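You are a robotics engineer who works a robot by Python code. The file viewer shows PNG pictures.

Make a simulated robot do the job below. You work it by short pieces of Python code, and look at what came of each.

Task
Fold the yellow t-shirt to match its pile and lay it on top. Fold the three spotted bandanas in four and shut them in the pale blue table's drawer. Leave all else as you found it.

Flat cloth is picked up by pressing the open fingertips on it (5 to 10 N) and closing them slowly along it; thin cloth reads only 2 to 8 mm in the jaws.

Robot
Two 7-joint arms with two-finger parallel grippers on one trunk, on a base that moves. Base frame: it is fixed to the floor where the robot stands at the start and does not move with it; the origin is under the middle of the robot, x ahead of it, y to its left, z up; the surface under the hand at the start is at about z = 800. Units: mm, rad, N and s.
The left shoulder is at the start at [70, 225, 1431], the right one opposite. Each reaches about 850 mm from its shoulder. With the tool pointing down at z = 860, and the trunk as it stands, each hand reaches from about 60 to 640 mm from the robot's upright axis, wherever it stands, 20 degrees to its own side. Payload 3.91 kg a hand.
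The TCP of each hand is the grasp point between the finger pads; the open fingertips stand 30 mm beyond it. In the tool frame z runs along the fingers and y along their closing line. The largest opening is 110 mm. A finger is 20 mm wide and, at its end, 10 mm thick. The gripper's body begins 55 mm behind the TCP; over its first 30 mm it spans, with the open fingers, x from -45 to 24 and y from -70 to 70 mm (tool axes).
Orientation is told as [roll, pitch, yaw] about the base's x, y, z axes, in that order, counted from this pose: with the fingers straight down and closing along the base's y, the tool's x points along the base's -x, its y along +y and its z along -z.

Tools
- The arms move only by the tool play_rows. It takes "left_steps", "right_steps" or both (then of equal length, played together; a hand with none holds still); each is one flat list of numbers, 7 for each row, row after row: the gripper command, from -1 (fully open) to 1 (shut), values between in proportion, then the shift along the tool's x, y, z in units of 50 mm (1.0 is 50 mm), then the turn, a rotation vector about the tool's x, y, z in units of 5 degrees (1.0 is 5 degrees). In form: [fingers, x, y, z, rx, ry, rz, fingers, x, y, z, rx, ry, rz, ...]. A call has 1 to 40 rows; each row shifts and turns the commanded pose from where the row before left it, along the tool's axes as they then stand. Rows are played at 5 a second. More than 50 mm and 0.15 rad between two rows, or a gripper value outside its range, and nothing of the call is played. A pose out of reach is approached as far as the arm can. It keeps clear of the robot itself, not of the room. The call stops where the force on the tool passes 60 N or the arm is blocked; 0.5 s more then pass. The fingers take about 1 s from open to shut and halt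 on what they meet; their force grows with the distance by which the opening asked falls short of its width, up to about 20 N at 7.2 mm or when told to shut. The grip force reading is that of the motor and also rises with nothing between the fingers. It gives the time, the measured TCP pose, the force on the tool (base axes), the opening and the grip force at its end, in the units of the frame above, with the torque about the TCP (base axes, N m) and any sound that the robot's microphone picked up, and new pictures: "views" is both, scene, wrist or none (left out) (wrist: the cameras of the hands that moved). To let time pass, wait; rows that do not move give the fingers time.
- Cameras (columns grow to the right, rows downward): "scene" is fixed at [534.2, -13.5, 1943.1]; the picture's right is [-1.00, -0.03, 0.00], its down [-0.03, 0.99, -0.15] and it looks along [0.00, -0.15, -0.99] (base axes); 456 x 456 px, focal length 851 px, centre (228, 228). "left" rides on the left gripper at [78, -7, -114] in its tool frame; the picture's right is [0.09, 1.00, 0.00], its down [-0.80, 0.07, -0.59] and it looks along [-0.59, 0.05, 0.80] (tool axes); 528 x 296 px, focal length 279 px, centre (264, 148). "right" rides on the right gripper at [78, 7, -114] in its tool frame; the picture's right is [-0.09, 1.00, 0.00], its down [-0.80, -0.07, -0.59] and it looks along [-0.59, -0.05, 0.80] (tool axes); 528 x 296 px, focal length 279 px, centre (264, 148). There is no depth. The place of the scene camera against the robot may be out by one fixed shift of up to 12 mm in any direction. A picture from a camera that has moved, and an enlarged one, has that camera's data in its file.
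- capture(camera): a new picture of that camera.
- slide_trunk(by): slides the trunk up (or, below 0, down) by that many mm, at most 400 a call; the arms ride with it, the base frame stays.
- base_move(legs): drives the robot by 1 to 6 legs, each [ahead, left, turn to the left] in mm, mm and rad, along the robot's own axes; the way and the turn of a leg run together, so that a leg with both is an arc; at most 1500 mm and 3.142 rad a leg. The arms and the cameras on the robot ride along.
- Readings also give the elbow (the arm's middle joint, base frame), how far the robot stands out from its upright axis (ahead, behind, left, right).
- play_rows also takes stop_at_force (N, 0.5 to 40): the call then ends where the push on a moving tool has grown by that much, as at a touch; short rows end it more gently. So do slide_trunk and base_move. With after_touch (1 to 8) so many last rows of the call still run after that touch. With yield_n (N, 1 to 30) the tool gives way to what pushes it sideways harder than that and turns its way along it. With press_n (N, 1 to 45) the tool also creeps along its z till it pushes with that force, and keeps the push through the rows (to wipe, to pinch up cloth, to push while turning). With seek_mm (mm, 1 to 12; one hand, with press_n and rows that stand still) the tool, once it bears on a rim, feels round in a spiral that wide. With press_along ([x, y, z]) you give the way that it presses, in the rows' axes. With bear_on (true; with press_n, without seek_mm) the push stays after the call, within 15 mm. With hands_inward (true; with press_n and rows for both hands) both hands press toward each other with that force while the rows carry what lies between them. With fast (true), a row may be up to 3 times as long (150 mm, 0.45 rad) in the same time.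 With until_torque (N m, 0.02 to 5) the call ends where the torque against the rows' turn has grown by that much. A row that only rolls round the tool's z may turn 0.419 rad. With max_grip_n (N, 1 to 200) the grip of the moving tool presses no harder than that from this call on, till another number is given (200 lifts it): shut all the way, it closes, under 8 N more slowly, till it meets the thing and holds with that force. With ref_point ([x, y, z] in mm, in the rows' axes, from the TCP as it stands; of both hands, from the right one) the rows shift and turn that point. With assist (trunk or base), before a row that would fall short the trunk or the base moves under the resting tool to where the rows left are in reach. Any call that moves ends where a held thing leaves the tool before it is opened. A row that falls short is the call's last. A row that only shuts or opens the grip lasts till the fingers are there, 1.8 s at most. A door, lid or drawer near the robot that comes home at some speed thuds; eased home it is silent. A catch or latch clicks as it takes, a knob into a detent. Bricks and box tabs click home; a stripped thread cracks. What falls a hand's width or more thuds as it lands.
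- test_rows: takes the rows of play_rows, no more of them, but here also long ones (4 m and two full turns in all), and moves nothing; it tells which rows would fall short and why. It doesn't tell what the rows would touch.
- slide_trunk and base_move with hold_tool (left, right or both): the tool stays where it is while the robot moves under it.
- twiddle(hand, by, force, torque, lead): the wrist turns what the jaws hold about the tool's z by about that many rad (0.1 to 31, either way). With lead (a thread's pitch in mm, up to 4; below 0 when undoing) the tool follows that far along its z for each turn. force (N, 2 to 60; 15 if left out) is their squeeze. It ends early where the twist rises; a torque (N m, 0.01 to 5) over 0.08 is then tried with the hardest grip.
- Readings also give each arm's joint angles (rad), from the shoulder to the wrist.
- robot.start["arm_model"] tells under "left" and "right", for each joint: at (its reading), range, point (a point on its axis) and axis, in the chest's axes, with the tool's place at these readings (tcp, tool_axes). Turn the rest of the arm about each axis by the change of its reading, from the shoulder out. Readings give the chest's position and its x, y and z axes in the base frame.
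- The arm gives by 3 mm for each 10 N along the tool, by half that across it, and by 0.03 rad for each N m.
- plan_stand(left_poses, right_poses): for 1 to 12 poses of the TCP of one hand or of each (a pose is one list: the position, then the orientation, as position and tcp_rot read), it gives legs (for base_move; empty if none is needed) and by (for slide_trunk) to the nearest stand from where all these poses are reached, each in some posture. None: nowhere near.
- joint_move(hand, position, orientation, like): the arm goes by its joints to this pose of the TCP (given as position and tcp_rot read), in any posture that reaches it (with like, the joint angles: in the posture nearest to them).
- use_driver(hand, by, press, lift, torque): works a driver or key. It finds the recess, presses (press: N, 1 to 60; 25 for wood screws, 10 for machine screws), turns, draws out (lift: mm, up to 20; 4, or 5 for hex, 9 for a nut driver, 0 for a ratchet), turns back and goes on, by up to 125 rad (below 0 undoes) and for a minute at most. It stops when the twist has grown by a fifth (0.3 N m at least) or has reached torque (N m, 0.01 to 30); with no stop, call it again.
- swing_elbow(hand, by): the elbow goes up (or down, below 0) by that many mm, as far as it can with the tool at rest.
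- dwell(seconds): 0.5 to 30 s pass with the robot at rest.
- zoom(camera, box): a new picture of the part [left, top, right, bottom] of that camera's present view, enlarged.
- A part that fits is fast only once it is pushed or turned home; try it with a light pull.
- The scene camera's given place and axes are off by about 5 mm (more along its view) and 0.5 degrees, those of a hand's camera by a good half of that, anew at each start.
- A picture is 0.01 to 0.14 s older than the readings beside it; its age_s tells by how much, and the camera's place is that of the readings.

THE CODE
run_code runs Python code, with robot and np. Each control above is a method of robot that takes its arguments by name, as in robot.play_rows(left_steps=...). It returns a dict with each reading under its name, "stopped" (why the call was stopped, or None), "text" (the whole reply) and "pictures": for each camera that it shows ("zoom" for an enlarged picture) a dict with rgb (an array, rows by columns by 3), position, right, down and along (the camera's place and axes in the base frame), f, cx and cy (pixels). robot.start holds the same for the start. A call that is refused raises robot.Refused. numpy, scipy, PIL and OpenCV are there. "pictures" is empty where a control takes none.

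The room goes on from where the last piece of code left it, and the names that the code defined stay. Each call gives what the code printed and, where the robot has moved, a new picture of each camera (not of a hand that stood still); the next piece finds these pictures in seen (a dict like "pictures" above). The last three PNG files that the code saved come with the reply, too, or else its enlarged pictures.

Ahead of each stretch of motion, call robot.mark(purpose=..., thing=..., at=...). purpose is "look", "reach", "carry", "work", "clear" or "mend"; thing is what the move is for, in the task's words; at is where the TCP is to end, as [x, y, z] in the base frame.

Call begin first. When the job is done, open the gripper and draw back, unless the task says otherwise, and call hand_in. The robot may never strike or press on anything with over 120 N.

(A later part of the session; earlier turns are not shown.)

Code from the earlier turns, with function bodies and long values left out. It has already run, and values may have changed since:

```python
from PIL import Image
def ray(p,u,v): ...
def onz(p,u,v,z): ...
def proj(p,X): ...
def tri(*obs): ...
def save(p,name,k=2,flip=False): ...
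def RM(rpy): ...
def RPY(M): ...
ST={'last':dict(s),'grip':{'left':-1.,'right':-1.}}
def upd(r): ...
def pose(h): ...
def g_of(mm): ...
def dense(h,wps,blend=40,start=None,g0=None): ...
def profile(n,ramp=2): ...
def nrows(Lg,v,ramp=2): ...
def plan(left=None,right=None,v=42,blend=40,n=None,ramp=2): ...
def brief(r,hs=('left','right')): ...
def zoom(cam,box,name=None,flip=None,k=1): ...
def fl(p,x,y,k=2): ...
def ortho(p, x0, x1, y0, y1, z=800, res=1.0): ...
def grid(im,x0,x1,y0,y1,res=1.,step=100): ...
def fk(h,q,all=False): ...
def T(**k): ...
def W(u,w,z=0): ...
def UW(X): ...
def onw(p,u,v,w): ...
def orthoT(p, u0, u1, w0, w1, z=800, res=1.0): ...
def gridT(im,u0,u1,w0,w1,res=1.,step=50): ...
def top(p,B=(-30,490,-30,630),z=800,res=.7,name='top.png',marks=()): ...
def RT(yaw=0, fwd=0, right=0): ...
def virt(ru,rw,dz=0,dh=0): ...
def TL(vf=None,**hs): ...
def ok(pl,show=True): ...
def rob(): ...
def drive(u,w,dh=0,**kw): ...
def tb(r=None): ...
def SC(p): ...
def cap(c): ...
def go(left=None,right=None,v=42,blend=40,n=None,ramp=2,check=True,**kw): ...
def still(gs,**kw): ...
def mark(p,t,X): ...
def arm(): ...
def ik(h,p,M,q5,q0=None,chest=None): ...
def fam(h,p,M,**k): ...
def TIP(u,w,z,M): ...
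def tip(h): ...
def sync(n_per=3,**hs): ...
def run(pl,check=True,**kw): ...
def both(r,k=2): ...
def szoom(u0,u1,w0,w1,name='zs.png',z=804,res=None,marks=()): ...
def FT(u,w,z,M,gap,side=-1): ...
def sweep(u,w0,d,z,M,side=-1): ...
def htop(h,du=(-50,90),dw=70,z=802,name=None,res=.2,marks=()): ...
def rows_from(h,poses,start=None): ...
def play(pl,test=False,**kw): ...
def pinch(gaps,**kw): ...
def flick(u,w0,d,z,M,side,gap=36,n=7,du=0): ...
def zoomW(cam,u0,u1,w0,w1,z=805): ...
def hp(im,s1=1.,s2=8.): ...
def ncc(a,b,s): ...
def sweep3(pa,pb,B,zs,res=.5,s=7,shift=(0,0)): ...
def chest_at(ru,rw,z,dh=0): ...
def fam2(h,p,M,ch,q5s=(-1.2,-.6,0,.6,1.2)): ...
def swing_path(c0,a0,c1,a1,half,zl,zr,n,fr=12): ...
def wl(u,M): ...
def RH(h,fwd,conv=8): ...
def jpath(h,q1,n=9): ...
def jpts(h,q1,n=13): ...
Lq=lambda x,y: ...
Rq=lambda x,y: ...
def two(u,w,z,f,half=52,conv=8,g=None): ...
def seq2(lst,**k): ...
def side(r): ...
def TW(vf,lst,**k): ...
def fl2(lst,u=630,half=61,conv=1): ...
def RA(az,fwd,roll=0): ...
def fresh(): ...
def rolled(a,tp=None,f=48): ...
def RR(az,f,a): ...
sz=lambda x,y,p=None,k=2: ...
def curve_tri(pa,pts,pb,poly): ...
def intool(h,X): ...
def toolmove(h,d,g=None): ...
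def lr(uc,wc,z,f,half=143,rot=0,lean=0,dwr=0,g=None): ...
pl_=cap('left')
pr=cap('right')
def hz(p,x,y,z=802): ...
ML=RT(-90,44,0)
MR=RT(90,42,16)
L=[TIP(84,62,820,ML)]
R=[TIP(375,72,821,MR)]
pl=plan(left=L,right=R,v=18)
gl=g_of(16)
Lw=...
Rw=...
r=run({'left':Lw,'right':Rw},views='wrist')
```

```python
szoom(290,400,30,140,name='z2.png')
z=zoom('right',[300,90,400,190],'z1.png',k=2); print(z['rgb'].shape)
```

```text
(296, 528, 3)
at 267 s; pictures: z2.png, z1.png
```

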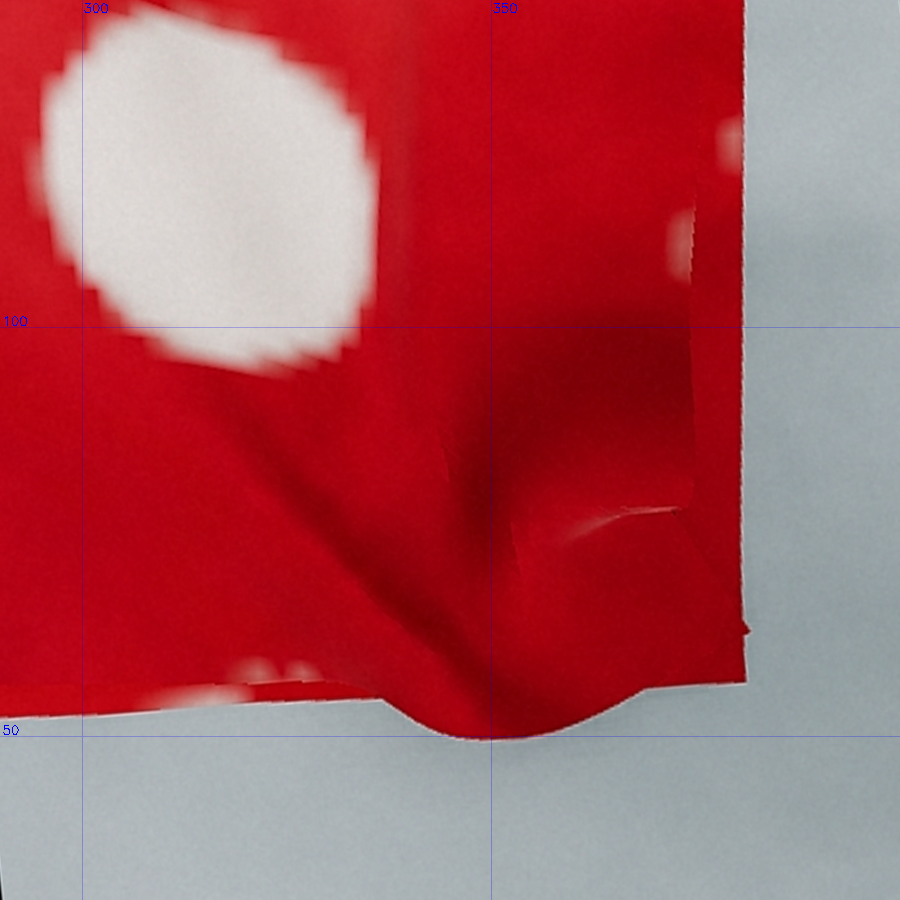

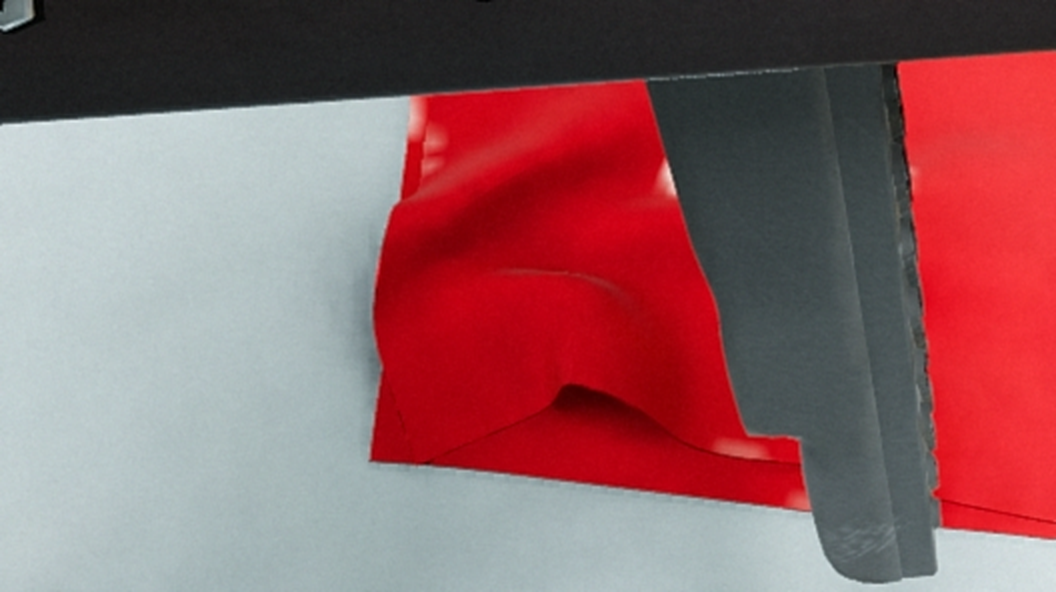

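```python
mark('reach','red spotted bandana',W(226,127,845))
drive(350,-300)
M0=RT(0,0,0)
t=tip('left')
pl=plan(left=[TIP(212,90,880,RT(-25,8))+(g_of(46),),TIP(226,127,826,M0)+(g_of(46),)],v=40)
r=run(pl,views='wrist'); both(r); szoom(30,430,-10,260)
```

```text
t 269.2 stopped None robot u,w,dh [ 347.4 -300.4   -0. ] chest z 1337.2
  left uwz [197.   13.4 927.8] lean fwd/right 26.3 -0.2 yaw -89.9 F [0.5, -0.6, 1.3] gap 15.6 gf 0.1
  right uwz [555.2  72.9 927.4] lean fwd/right 24.0 -0.2 yaw 90.2 F [-1.7, 0.0, 0.1] gap 15.6 gf 0.0
t 273.9 stopped None robot u,w,dh [ 347.4 -300.4   -0. ] chest z 1336.9
  left uwz [225.4 127.  855.8] lean fwd/right 0.1 0.1 yaw 0.1 F [1.9, 0.3, 1.3] gap 45.6 gf 0.0
  right uwz [554.7  73.3 927.4] lean fwd/right 24.0 -0.2 yaw 90.2 F [-0.5, 0.8, -0.9] gap 15.6 gf 0.0
left q [-0.04, 0.0, -0.25, 1.7, -0.11, -1.65, 0.35] elbow(chest) [  74.4  221.1 -299.9]
right q [0.62, 1.14, -1.22, 2.22, -0.92, -0.91, 0.64] elbow(chest) [ 155.5 -487.5 -112. ]
at 274 s; pictures: scene, right, left, l.png, zs.png
```

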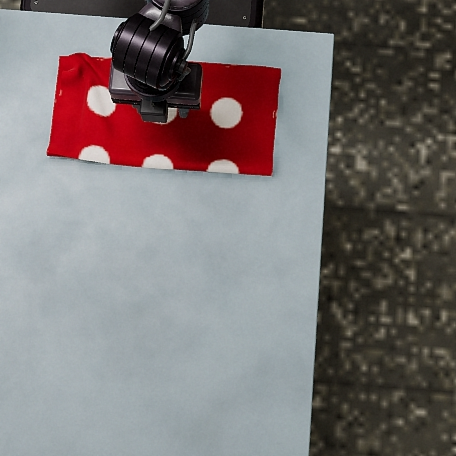

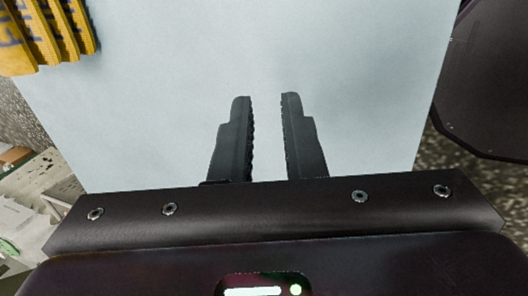

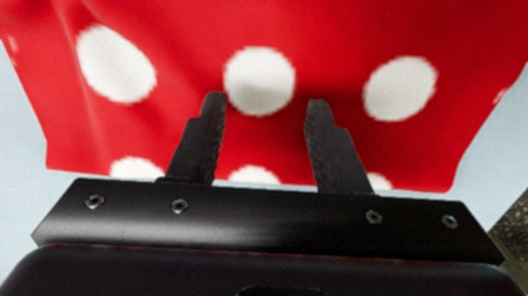

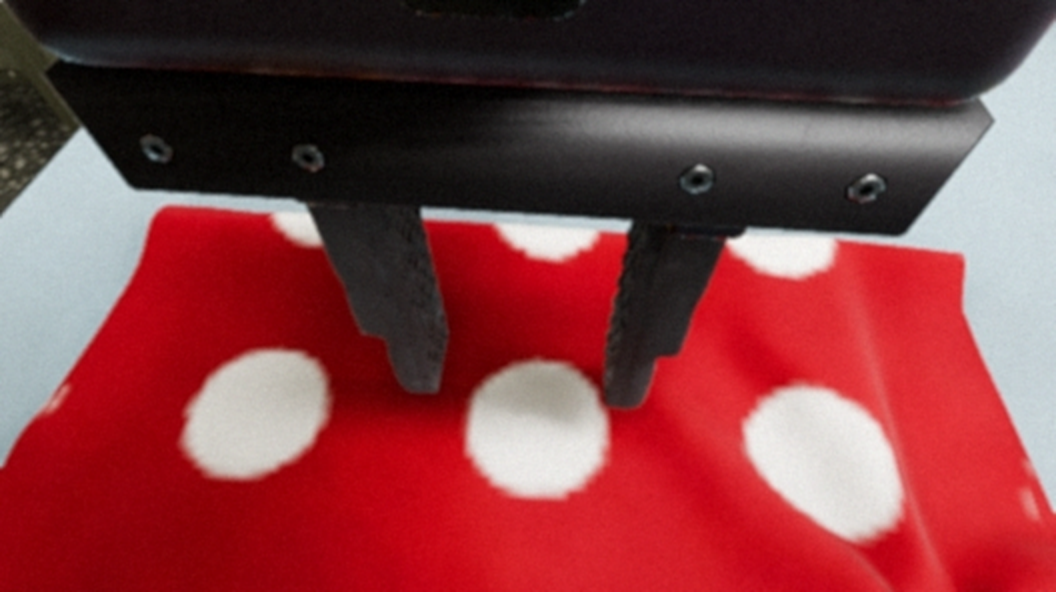

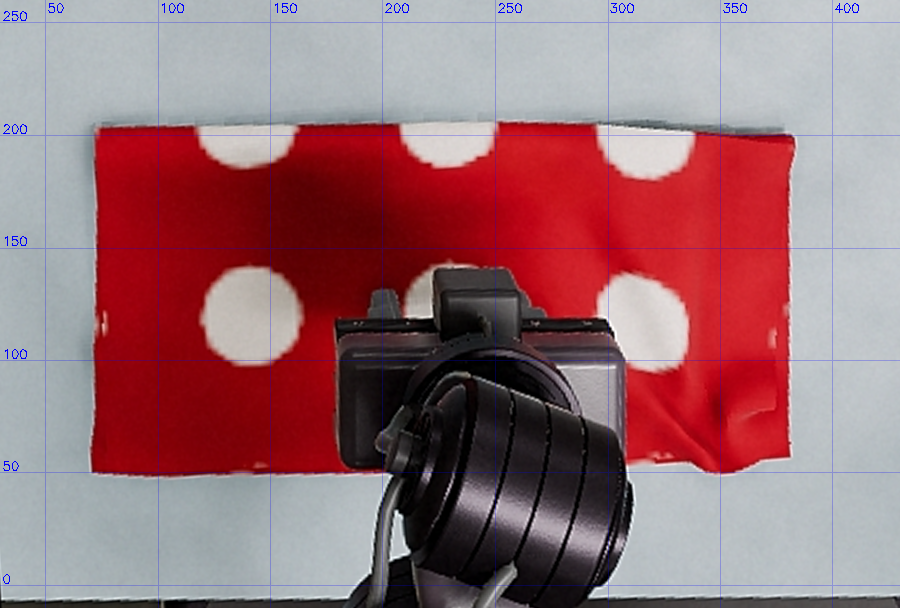

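```python
mark('reach','red spotted bandana',W(228,127,834))
go(left=[TIP(228,127,807,M0)],v=12)
r=pinch({'left':46},force=7)
szoom(30,430,-10,260)
```

```text
t 274.8 stopped None robot u,w,dh [ 347.4 -300.4   -0. ] chest z 1336.9
  left uwz [228.1 126.6 836.5] lean fwd/right -0.1 -0.0 yaw -0.0 F [1.3, 1.0, 0.7] gap 45.6 gf 0.0
  right uwz [554.8  73.5 927.3] lean fwd/right 24.0 -0.2 yaw 90.2 F [-0.5, 0.7, -1.0] gap 15.6 gf 0.0
t 278.8 stopped None robot u,w,dh [ 347.4 -300.4   -0. ] chest z 1337.0
  left uwz [228.9 128.  831.5] lean fwd/right 0.2 0.0 yaw -0.1 F [0.3, 1.2, 9.1] gap 8.4 gf 14.8
  right uwz [554.8  73.2 927.5] lean fwd/right 24.0 -0.2 yaw 90.2 F [-0.9, 0.5, -0.7] gap 15.6 gf 0.0
left q [-0.03, 0.01, -0.26, 1.62, -0.1, -1.58, 0.36] elbow(chest) [  77.9  223.5 -300.1]
right q [0.62, 1.13, -1.22, 2.21, -0.92, -0.91, 0.64] elbow(chest) [ 156.2 -487.3 -112.1]
at 279 s; pictures: scene, left, l.png, zs.png
```

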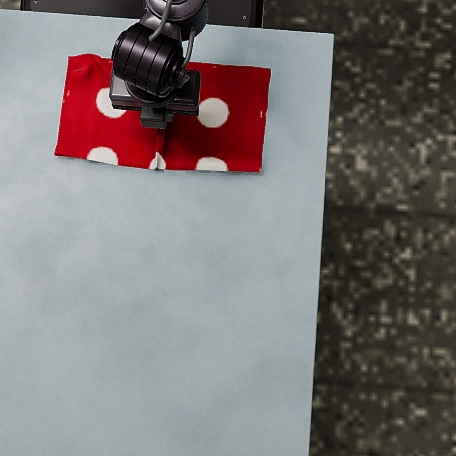

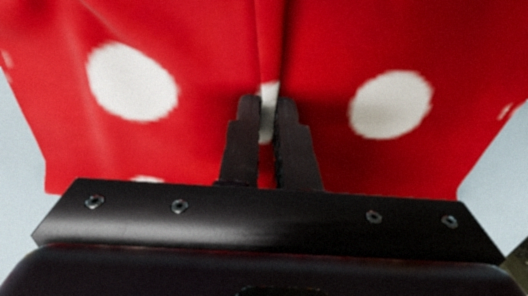

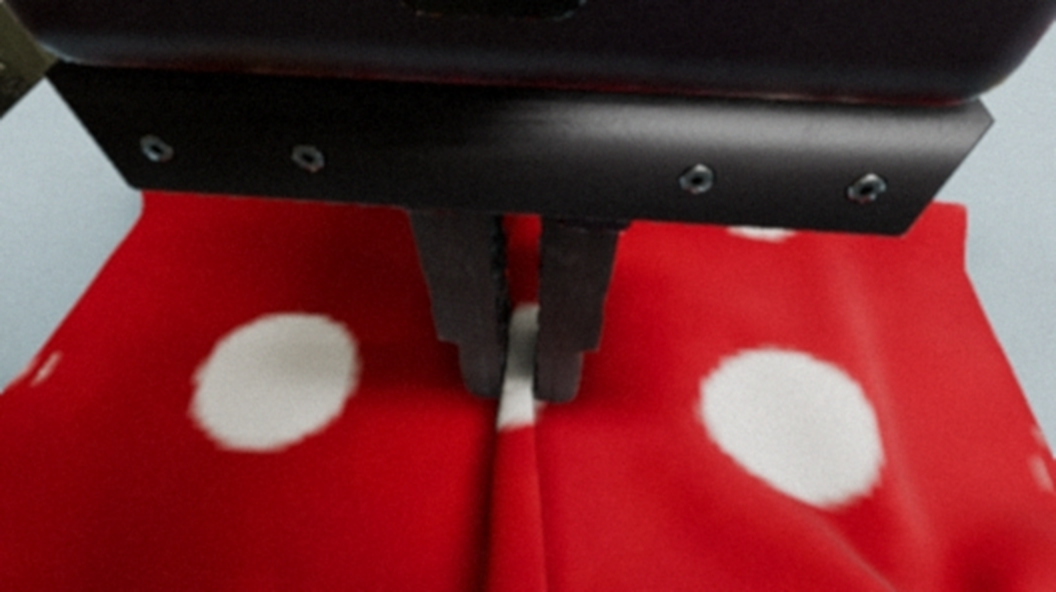

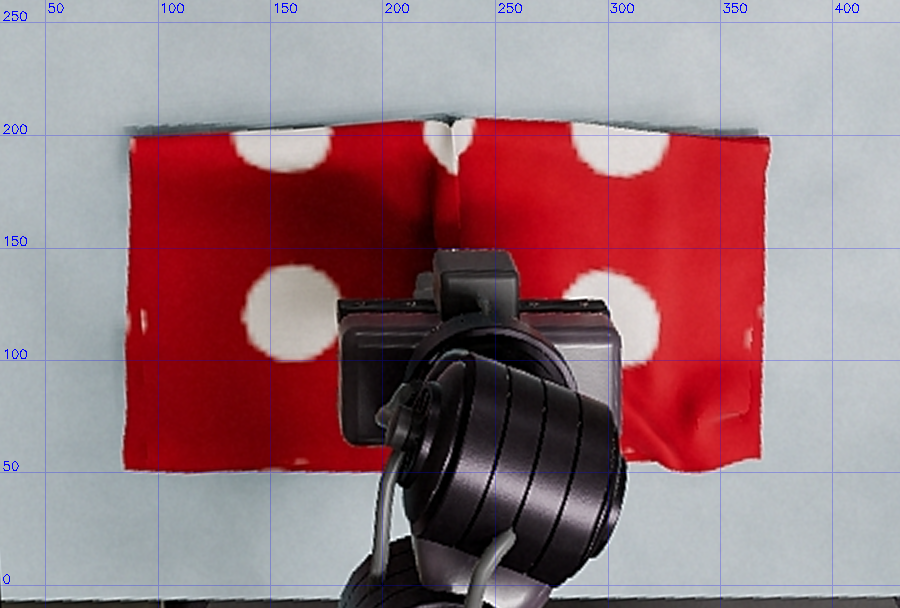

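```python
mark('work','red spotted bandana',W(228,127,1005))
go(left=[TIP(228,127,880,M0)],v=20)
upd(robot.slide_trunk(by=95)); tb(); arm()
save(cap('left'),'l.png',2,True); save(cap('right'),'r.png',2,True)
zoom('scene',[70,10,250,190],'z1.png',k=2);
```

```text
t 281.6 stopped None robot u,w,dh [ 347.4 -300.4   -0. ] chest z 1336.7
  left uwz [226.6 126.2 909. ] lean fwd/right 0.0 0.0 yaw -0.1 F [1.5, 0.6, 0.9] gap 2.9 gf 3.6
  right uwz [554.7  73.4 927.4] lean fwd/right 24.0 -0.2 yaw 90.2 F [-2.2, -1.1, -2.1] gap 15.6 gf 0.0
t 283.3 stopped None robot u,w,dh [ 347.4 -300.4   -0. ] chest z 1431.6
  left uwz [ 226.9  126.3 1003.8] lean fwd/right -0.2 -0.2 yaw -0.1 F [1.3, 0.3, 1.1] gap 2.9 gf 3.8
  right uwz [ 554.9   73.2 1021.7] lean fwd/right 24.0 -0.2 yaw 90.2 F [-1.9, -0.9, -0.8] gap 15.6 gf 0.0
left q [-0.03, -0.09, -0.15, 1.81, -0.4, -1.82, 0.53] elbow(chest) [  78.4  196.5 -298.6]
right q [0.62, 1.14, -1.22, 2.22, -0.92, -0.91, 0.64] elbow(chest) [ 155.2 -487.4 -111.7]
at 284 s; pictures: scene, right, left, l.png, r.png, z1.png
```

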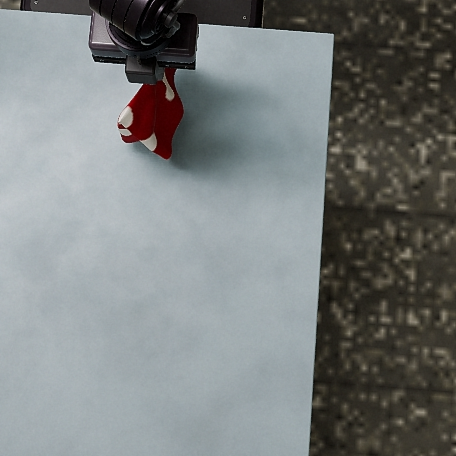

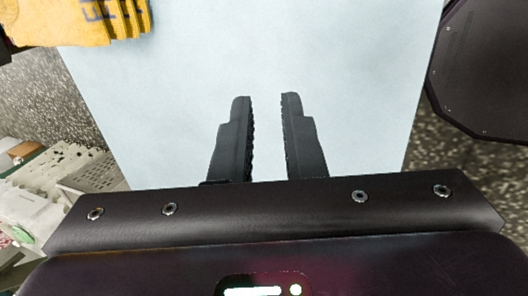

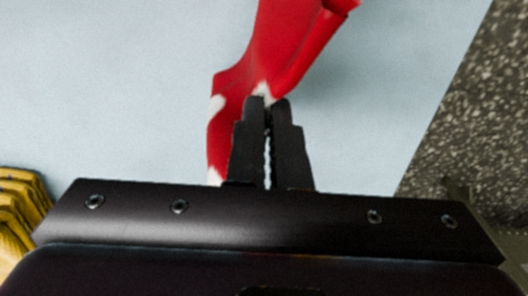

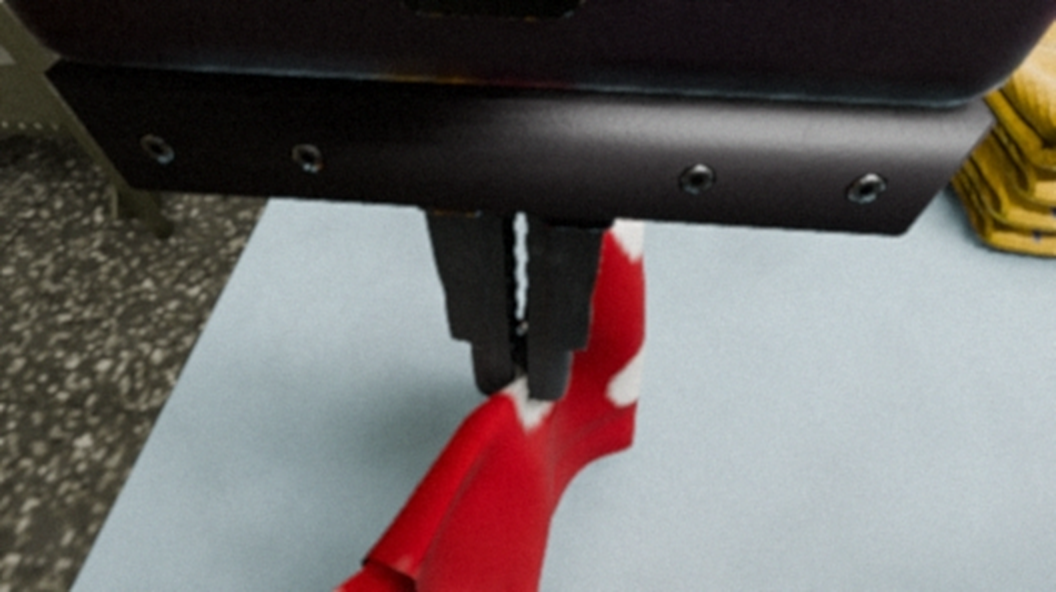

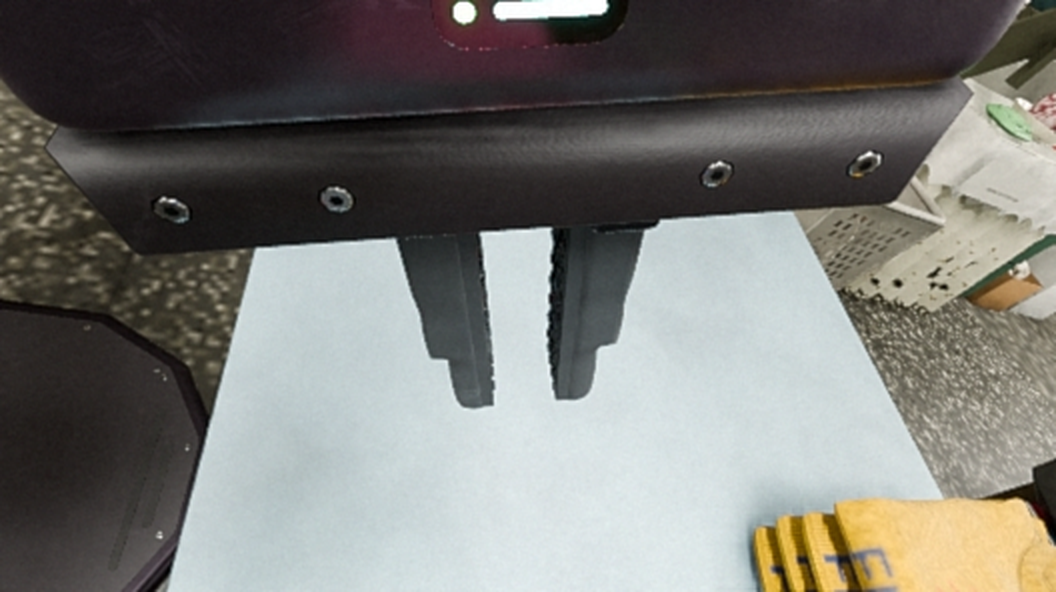

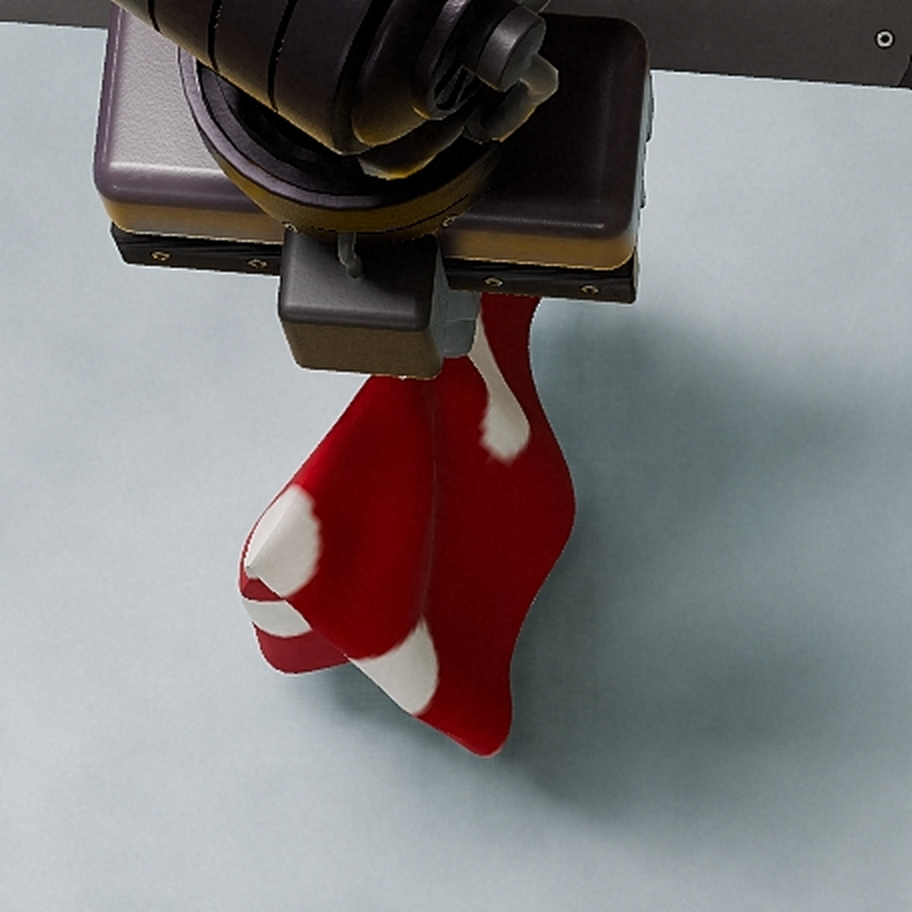

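```python
print(ST['grip'],ST['off'])
zoom('left',[180,0,380,200],'z1.png',k=2)
pl_=cap('left'); ps=cap('scene')
z=SC(zoom('scene',[100,50,210,170],'z2.png',k=2))
```

```text
{'left': 1.0, 'right': 0.7090909090909091} {'left': 0.0, 'right': 0.0}
at 285 s; pictures: z1.png, z2.png
```

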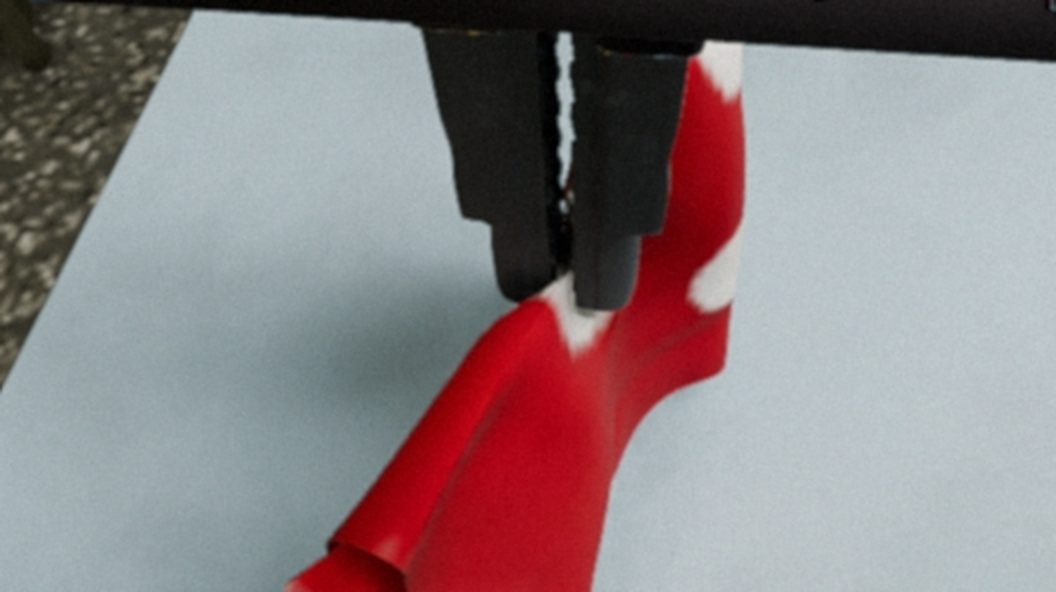

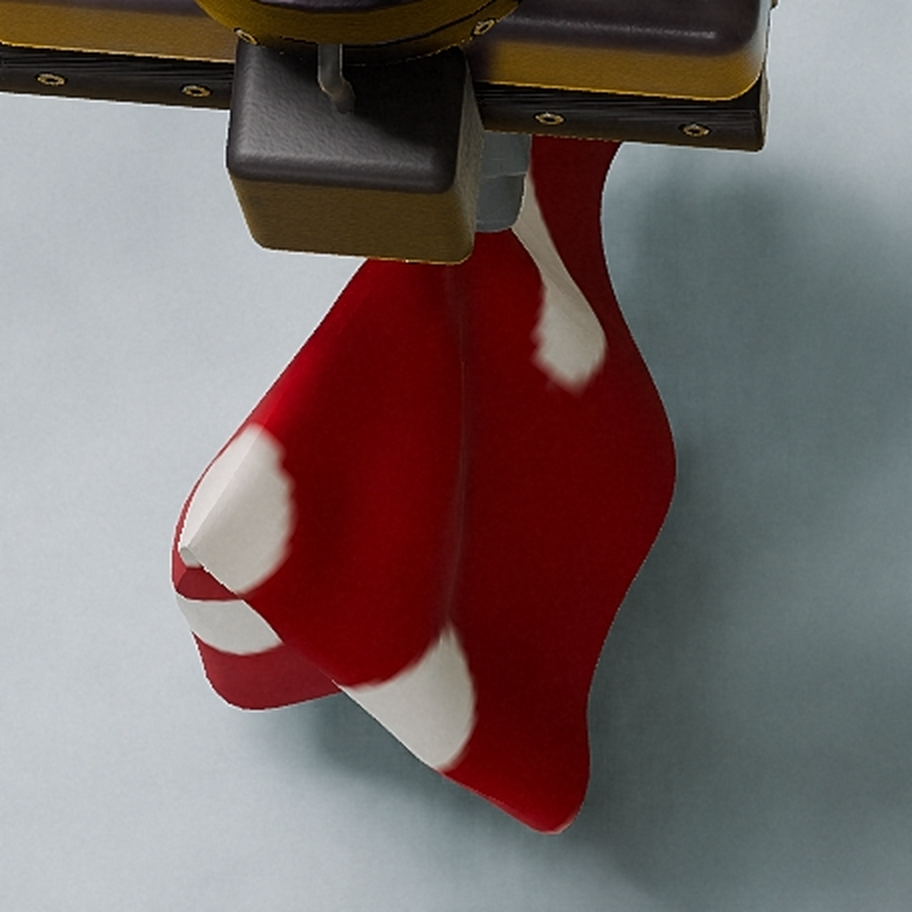

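```python
ws=[TIP(222,200,985,RT(-45,6)),TIP(215,262,980,RT(-88,14)),TIP(215,225,935,RT(-90,24)),TIP(215,150,865,RT(-90,35)),TIP(215,70,826,RT(-90,42))]
mark('work','red spotted bandana',ws[-1][0])
pl=plan(left=ws,v=32,blend=35); r=run(pl,views='wrist'); both(r); szoom(80,380,0,280)
```

```text
27 rows: left hand would fall short: row 2, 3, 4, 5, 6, 7, 8, 9, 10, 11, 12, 13, 14, 15, 16, 17, 24, 25, 26, 27 (row 2: the arm would meet the robot's body; short by 6.0 mm and 0.07 rad; another posture of the arm reaches the last pose)
Traceback (most recent call last):
  File "code127", line 3, in <module>
    pl=plan(left=ws,v=32,blend=35); r=run(pl,views='wrist'); both(r); szoom(80,380,0,280)
                                      ~~~^^^^^^^^^^^^^^^^^^
  File "code28", line 17, in run
    if check and not ok(pl,False): ok(pl); raise RuntimeError('not in reach')
                                           ^^^^^^^^^^^^^^^^^^^^^^^^^^^^^^^^^^
RuntimeError: not in reach
at 285 s; pictures: scene
```

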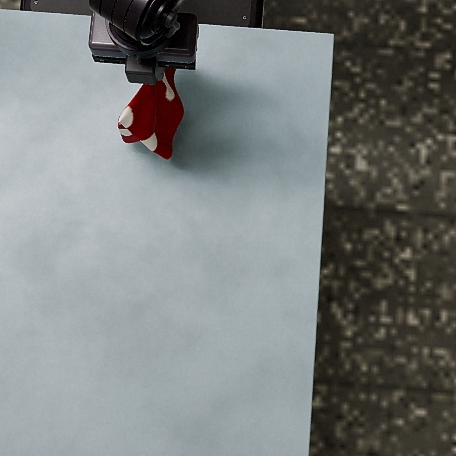

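```python
for ws in ([TIP(215,185,975,RT(-5,14)),TIP(195,240,978,RT(-45,20)),TIP(185,285,975,RT(-88,22)),TIP(185,250,935,RT(-90,26)),TIP(185,175,865,RT(-90,33)),TIP(185,100,826,RT(-90,38))],
           [TIP(215,185,975,RT(-5,14)),TIP(195,240,978,RT(-45,20)),TIP(185,300,975,RT(-88,26)),TIP(185,270,935,RT(-90,28)),TIP(185,195,865,RT(-90,34)),TIP(185,120,826,RT(-90,40))]):
    pl=plan(left=ws,v=32,blend=35); ok(pl)
```

```text
28 rows: every row is in reach
    28 rows: every row is in reach
at 285 s; pictures: scene
```

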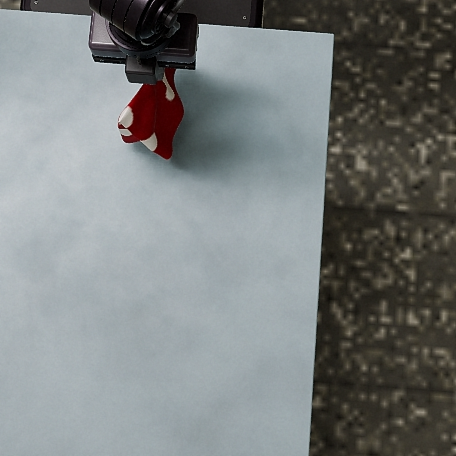

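```python
ws=[TIP(215,185,978,RT(-5,12)),TIP(195,240,982,RT(-45,18)),TIP(185,290,978,RT(-88,22)),TIP(185,255,938,RT(-90,26)),TIP(185,175,865,RT(-90,33)),TIP(185,100,826,RT(-90,38))]
mark('work','red spotted bandana',ws[-1][0])
pl=plan(left=ws,v=30,blend=35); r=run(pl,views='wrist'); both(r); szoom(50,330,40,300)
```

```text
t 291.1 stopped None robot u,w,dh [ 347.4 -300.4   -0. ] chest z 1431.6
  left uwz [184.4  80.9 850. ] lean fwd/right 38.0 -0.1 yaw -90.1 F [0.8, 0.1, 0.8] gap 2.9 gf 3.9
  right uwz [ 554.3   73.2 1022.4] lean fwd/right 24.0 -0.2 yaw 90.2 F [-1.5, -0.9, -1.0] gap 15.6 gf 0.0
left q [0.08, 0.72, -1.23, 1.64, 0.47, -0.74, -0.61] elbow(chest) [  93.3  408.7 -236.5]
right q [0.62, 1.14, -1.22, 2.22, -0.92, -0.91, 0.64] elbow(chest) [ 155.8 -489.2 -112. ]
at 291 s; pictures: scene, left, l.png, zs.png
```

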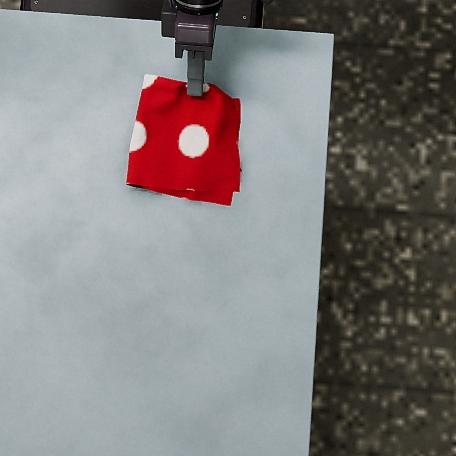

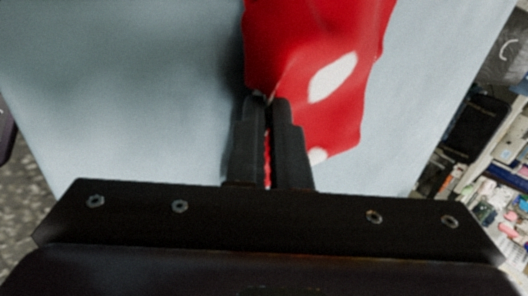

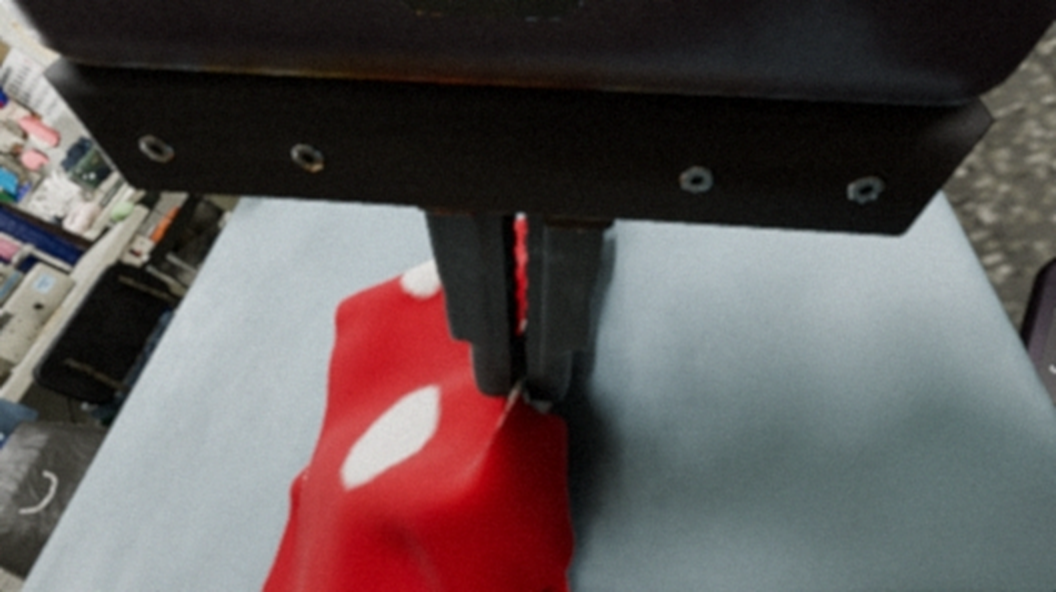

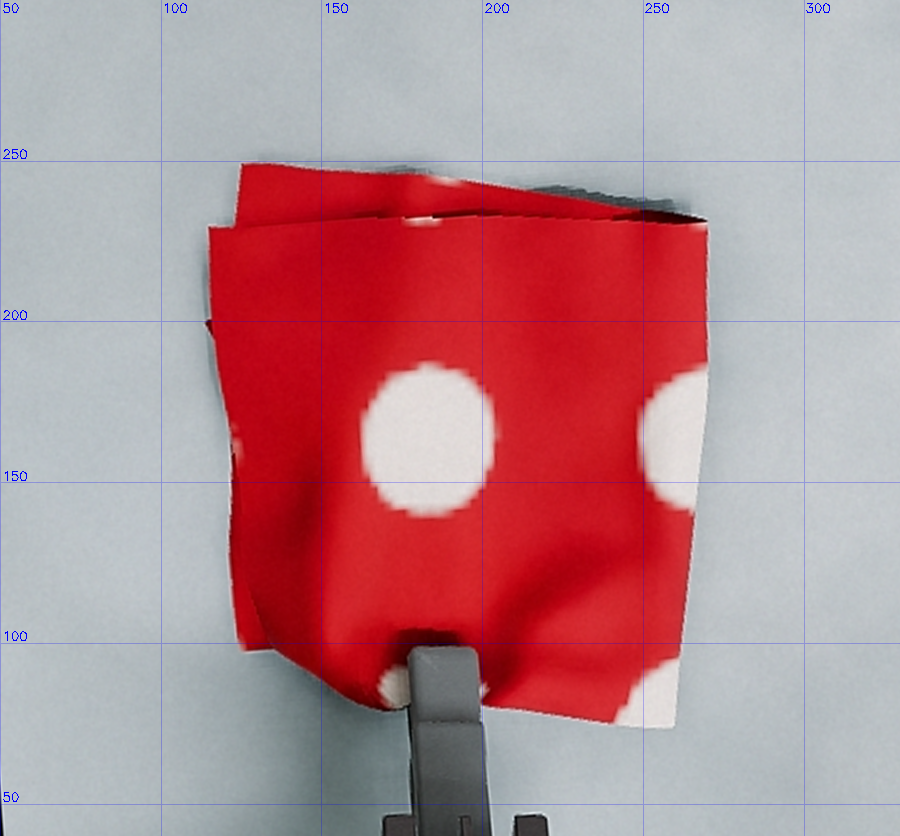

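```python
zz=szoom(95,195,160,265,name='z1.png'); 
a=np.array(Image.open('z1.png')).astype(float)
zz2=szoom(190,290,170,265,name='z2.png')
zz3=szoom(100,200,65,170,name='z3.png')
```

```text
at 291 s; pictures: z1.png, z2.png, z3.png
```

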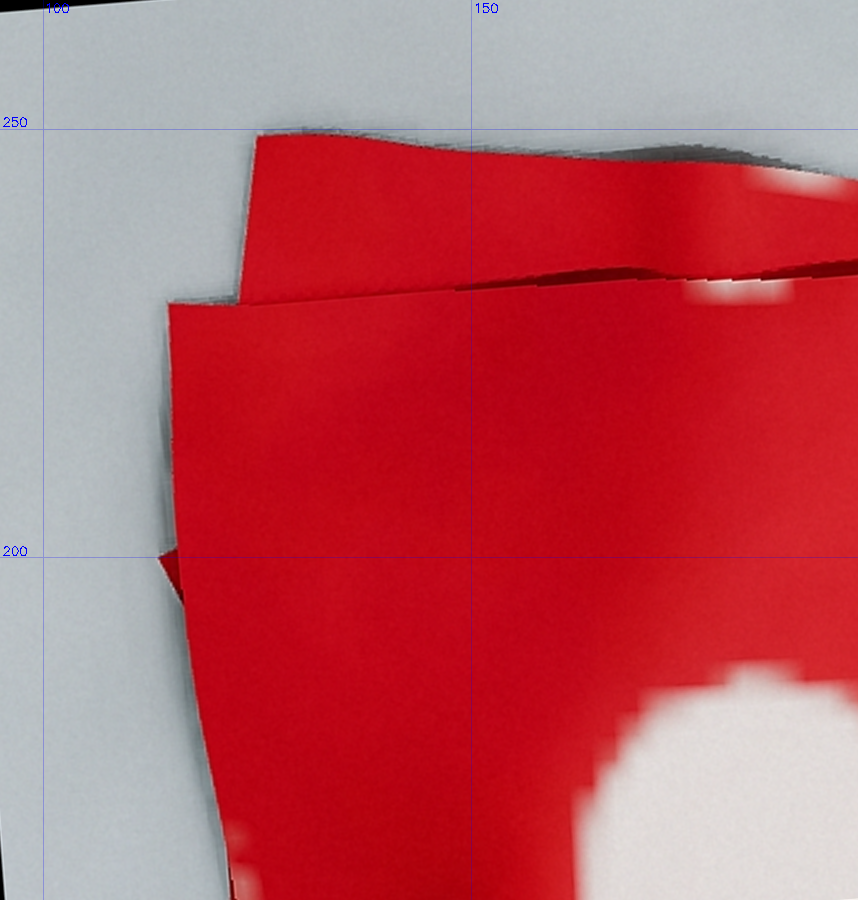

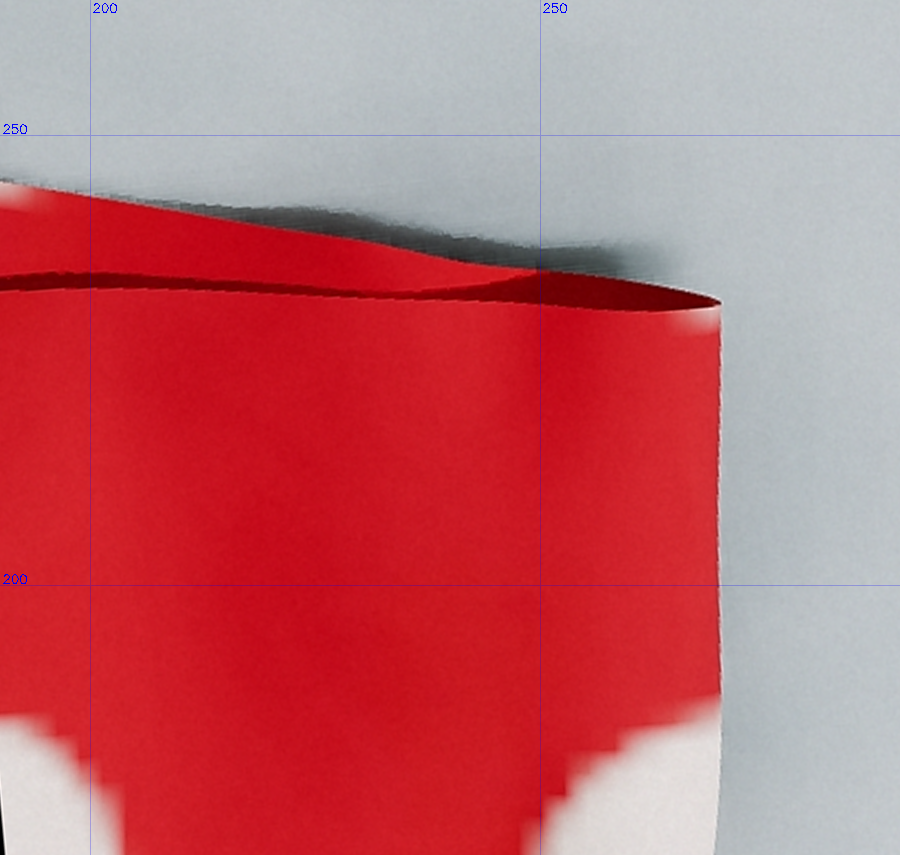

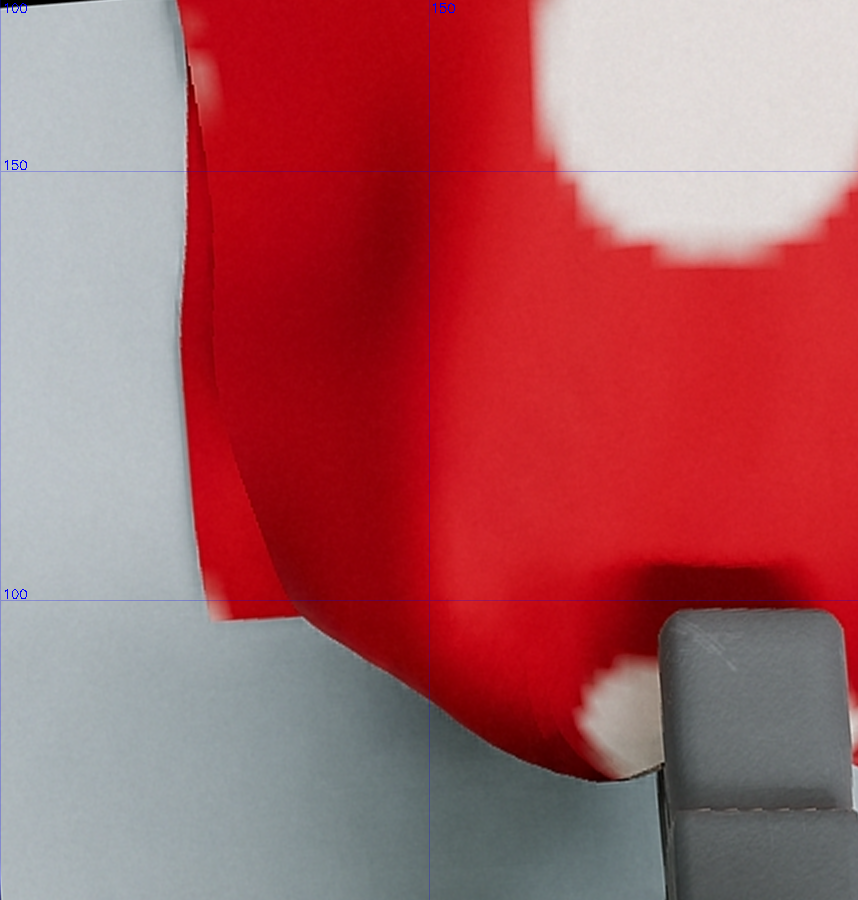

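```python
ws=[TIP(185,80,813,RT(-90,44))]
mark('mend','red spotted bandana',W(185,-45,835))
pl=plan(left=ws,v=14); r=run(pl,views='wrist')
szoom(60,320,0,260,name='z1.png')
drive(347.4,-402); print(tip('left'))
szoom(60,320,-30,200,name='z2.png'); save(cap('left'),'l.png',2,True)
```

```text
t 292.3 stopped None robot u,w,dh [ 347.4 -300.4   -0. ] chest z 1431.7
  left uwz [185.4  59.4 835. ] lean fwd/right 44.1 -0.2 yaw -89.6 F [1.7, -0.2, 0.2] gap 2.9 gf 3.5
  right uwz [ 554.5   72.9 1022.4] lean fwd/right 24.0 -0.2 yaw 90.2 F [-1.5, -1.0, -1.1] gap 15.6 gf 0.0
left q [0.04, 0.67, -1.32, 1.55, 0.7, -0.61, -0.68] elbow(chest) [  82.1  397.3 -246.7]
right q [0.62, 1.14, -1.22, 2.21, -0.92, -0.91, 0.64] elbow(chest) [ 156.2 -489.1 -112.2]
t 294.0 stopped None robot u,w,dh [ 350.  -404.3    0.2] chest z 1431.6
  left uwz [185.1 -45.5 835.1] lean fwd/right 44.0 -0.2 yaw -89.5 F [0.3, -1.2, 1.1] gap 2.9 gf 3.9
  right uwz [ 554.2  -31.4 1022.5] lean fwd/right 24.1 -0.2 yaw 90.2 F [-0.9, -0.6, -1.5] gap 15.6 gf 0.1
[185.  -24.7 813.5]
at 295 s; pictures: scene, right, left, z1.png, z2.png, l.png
```

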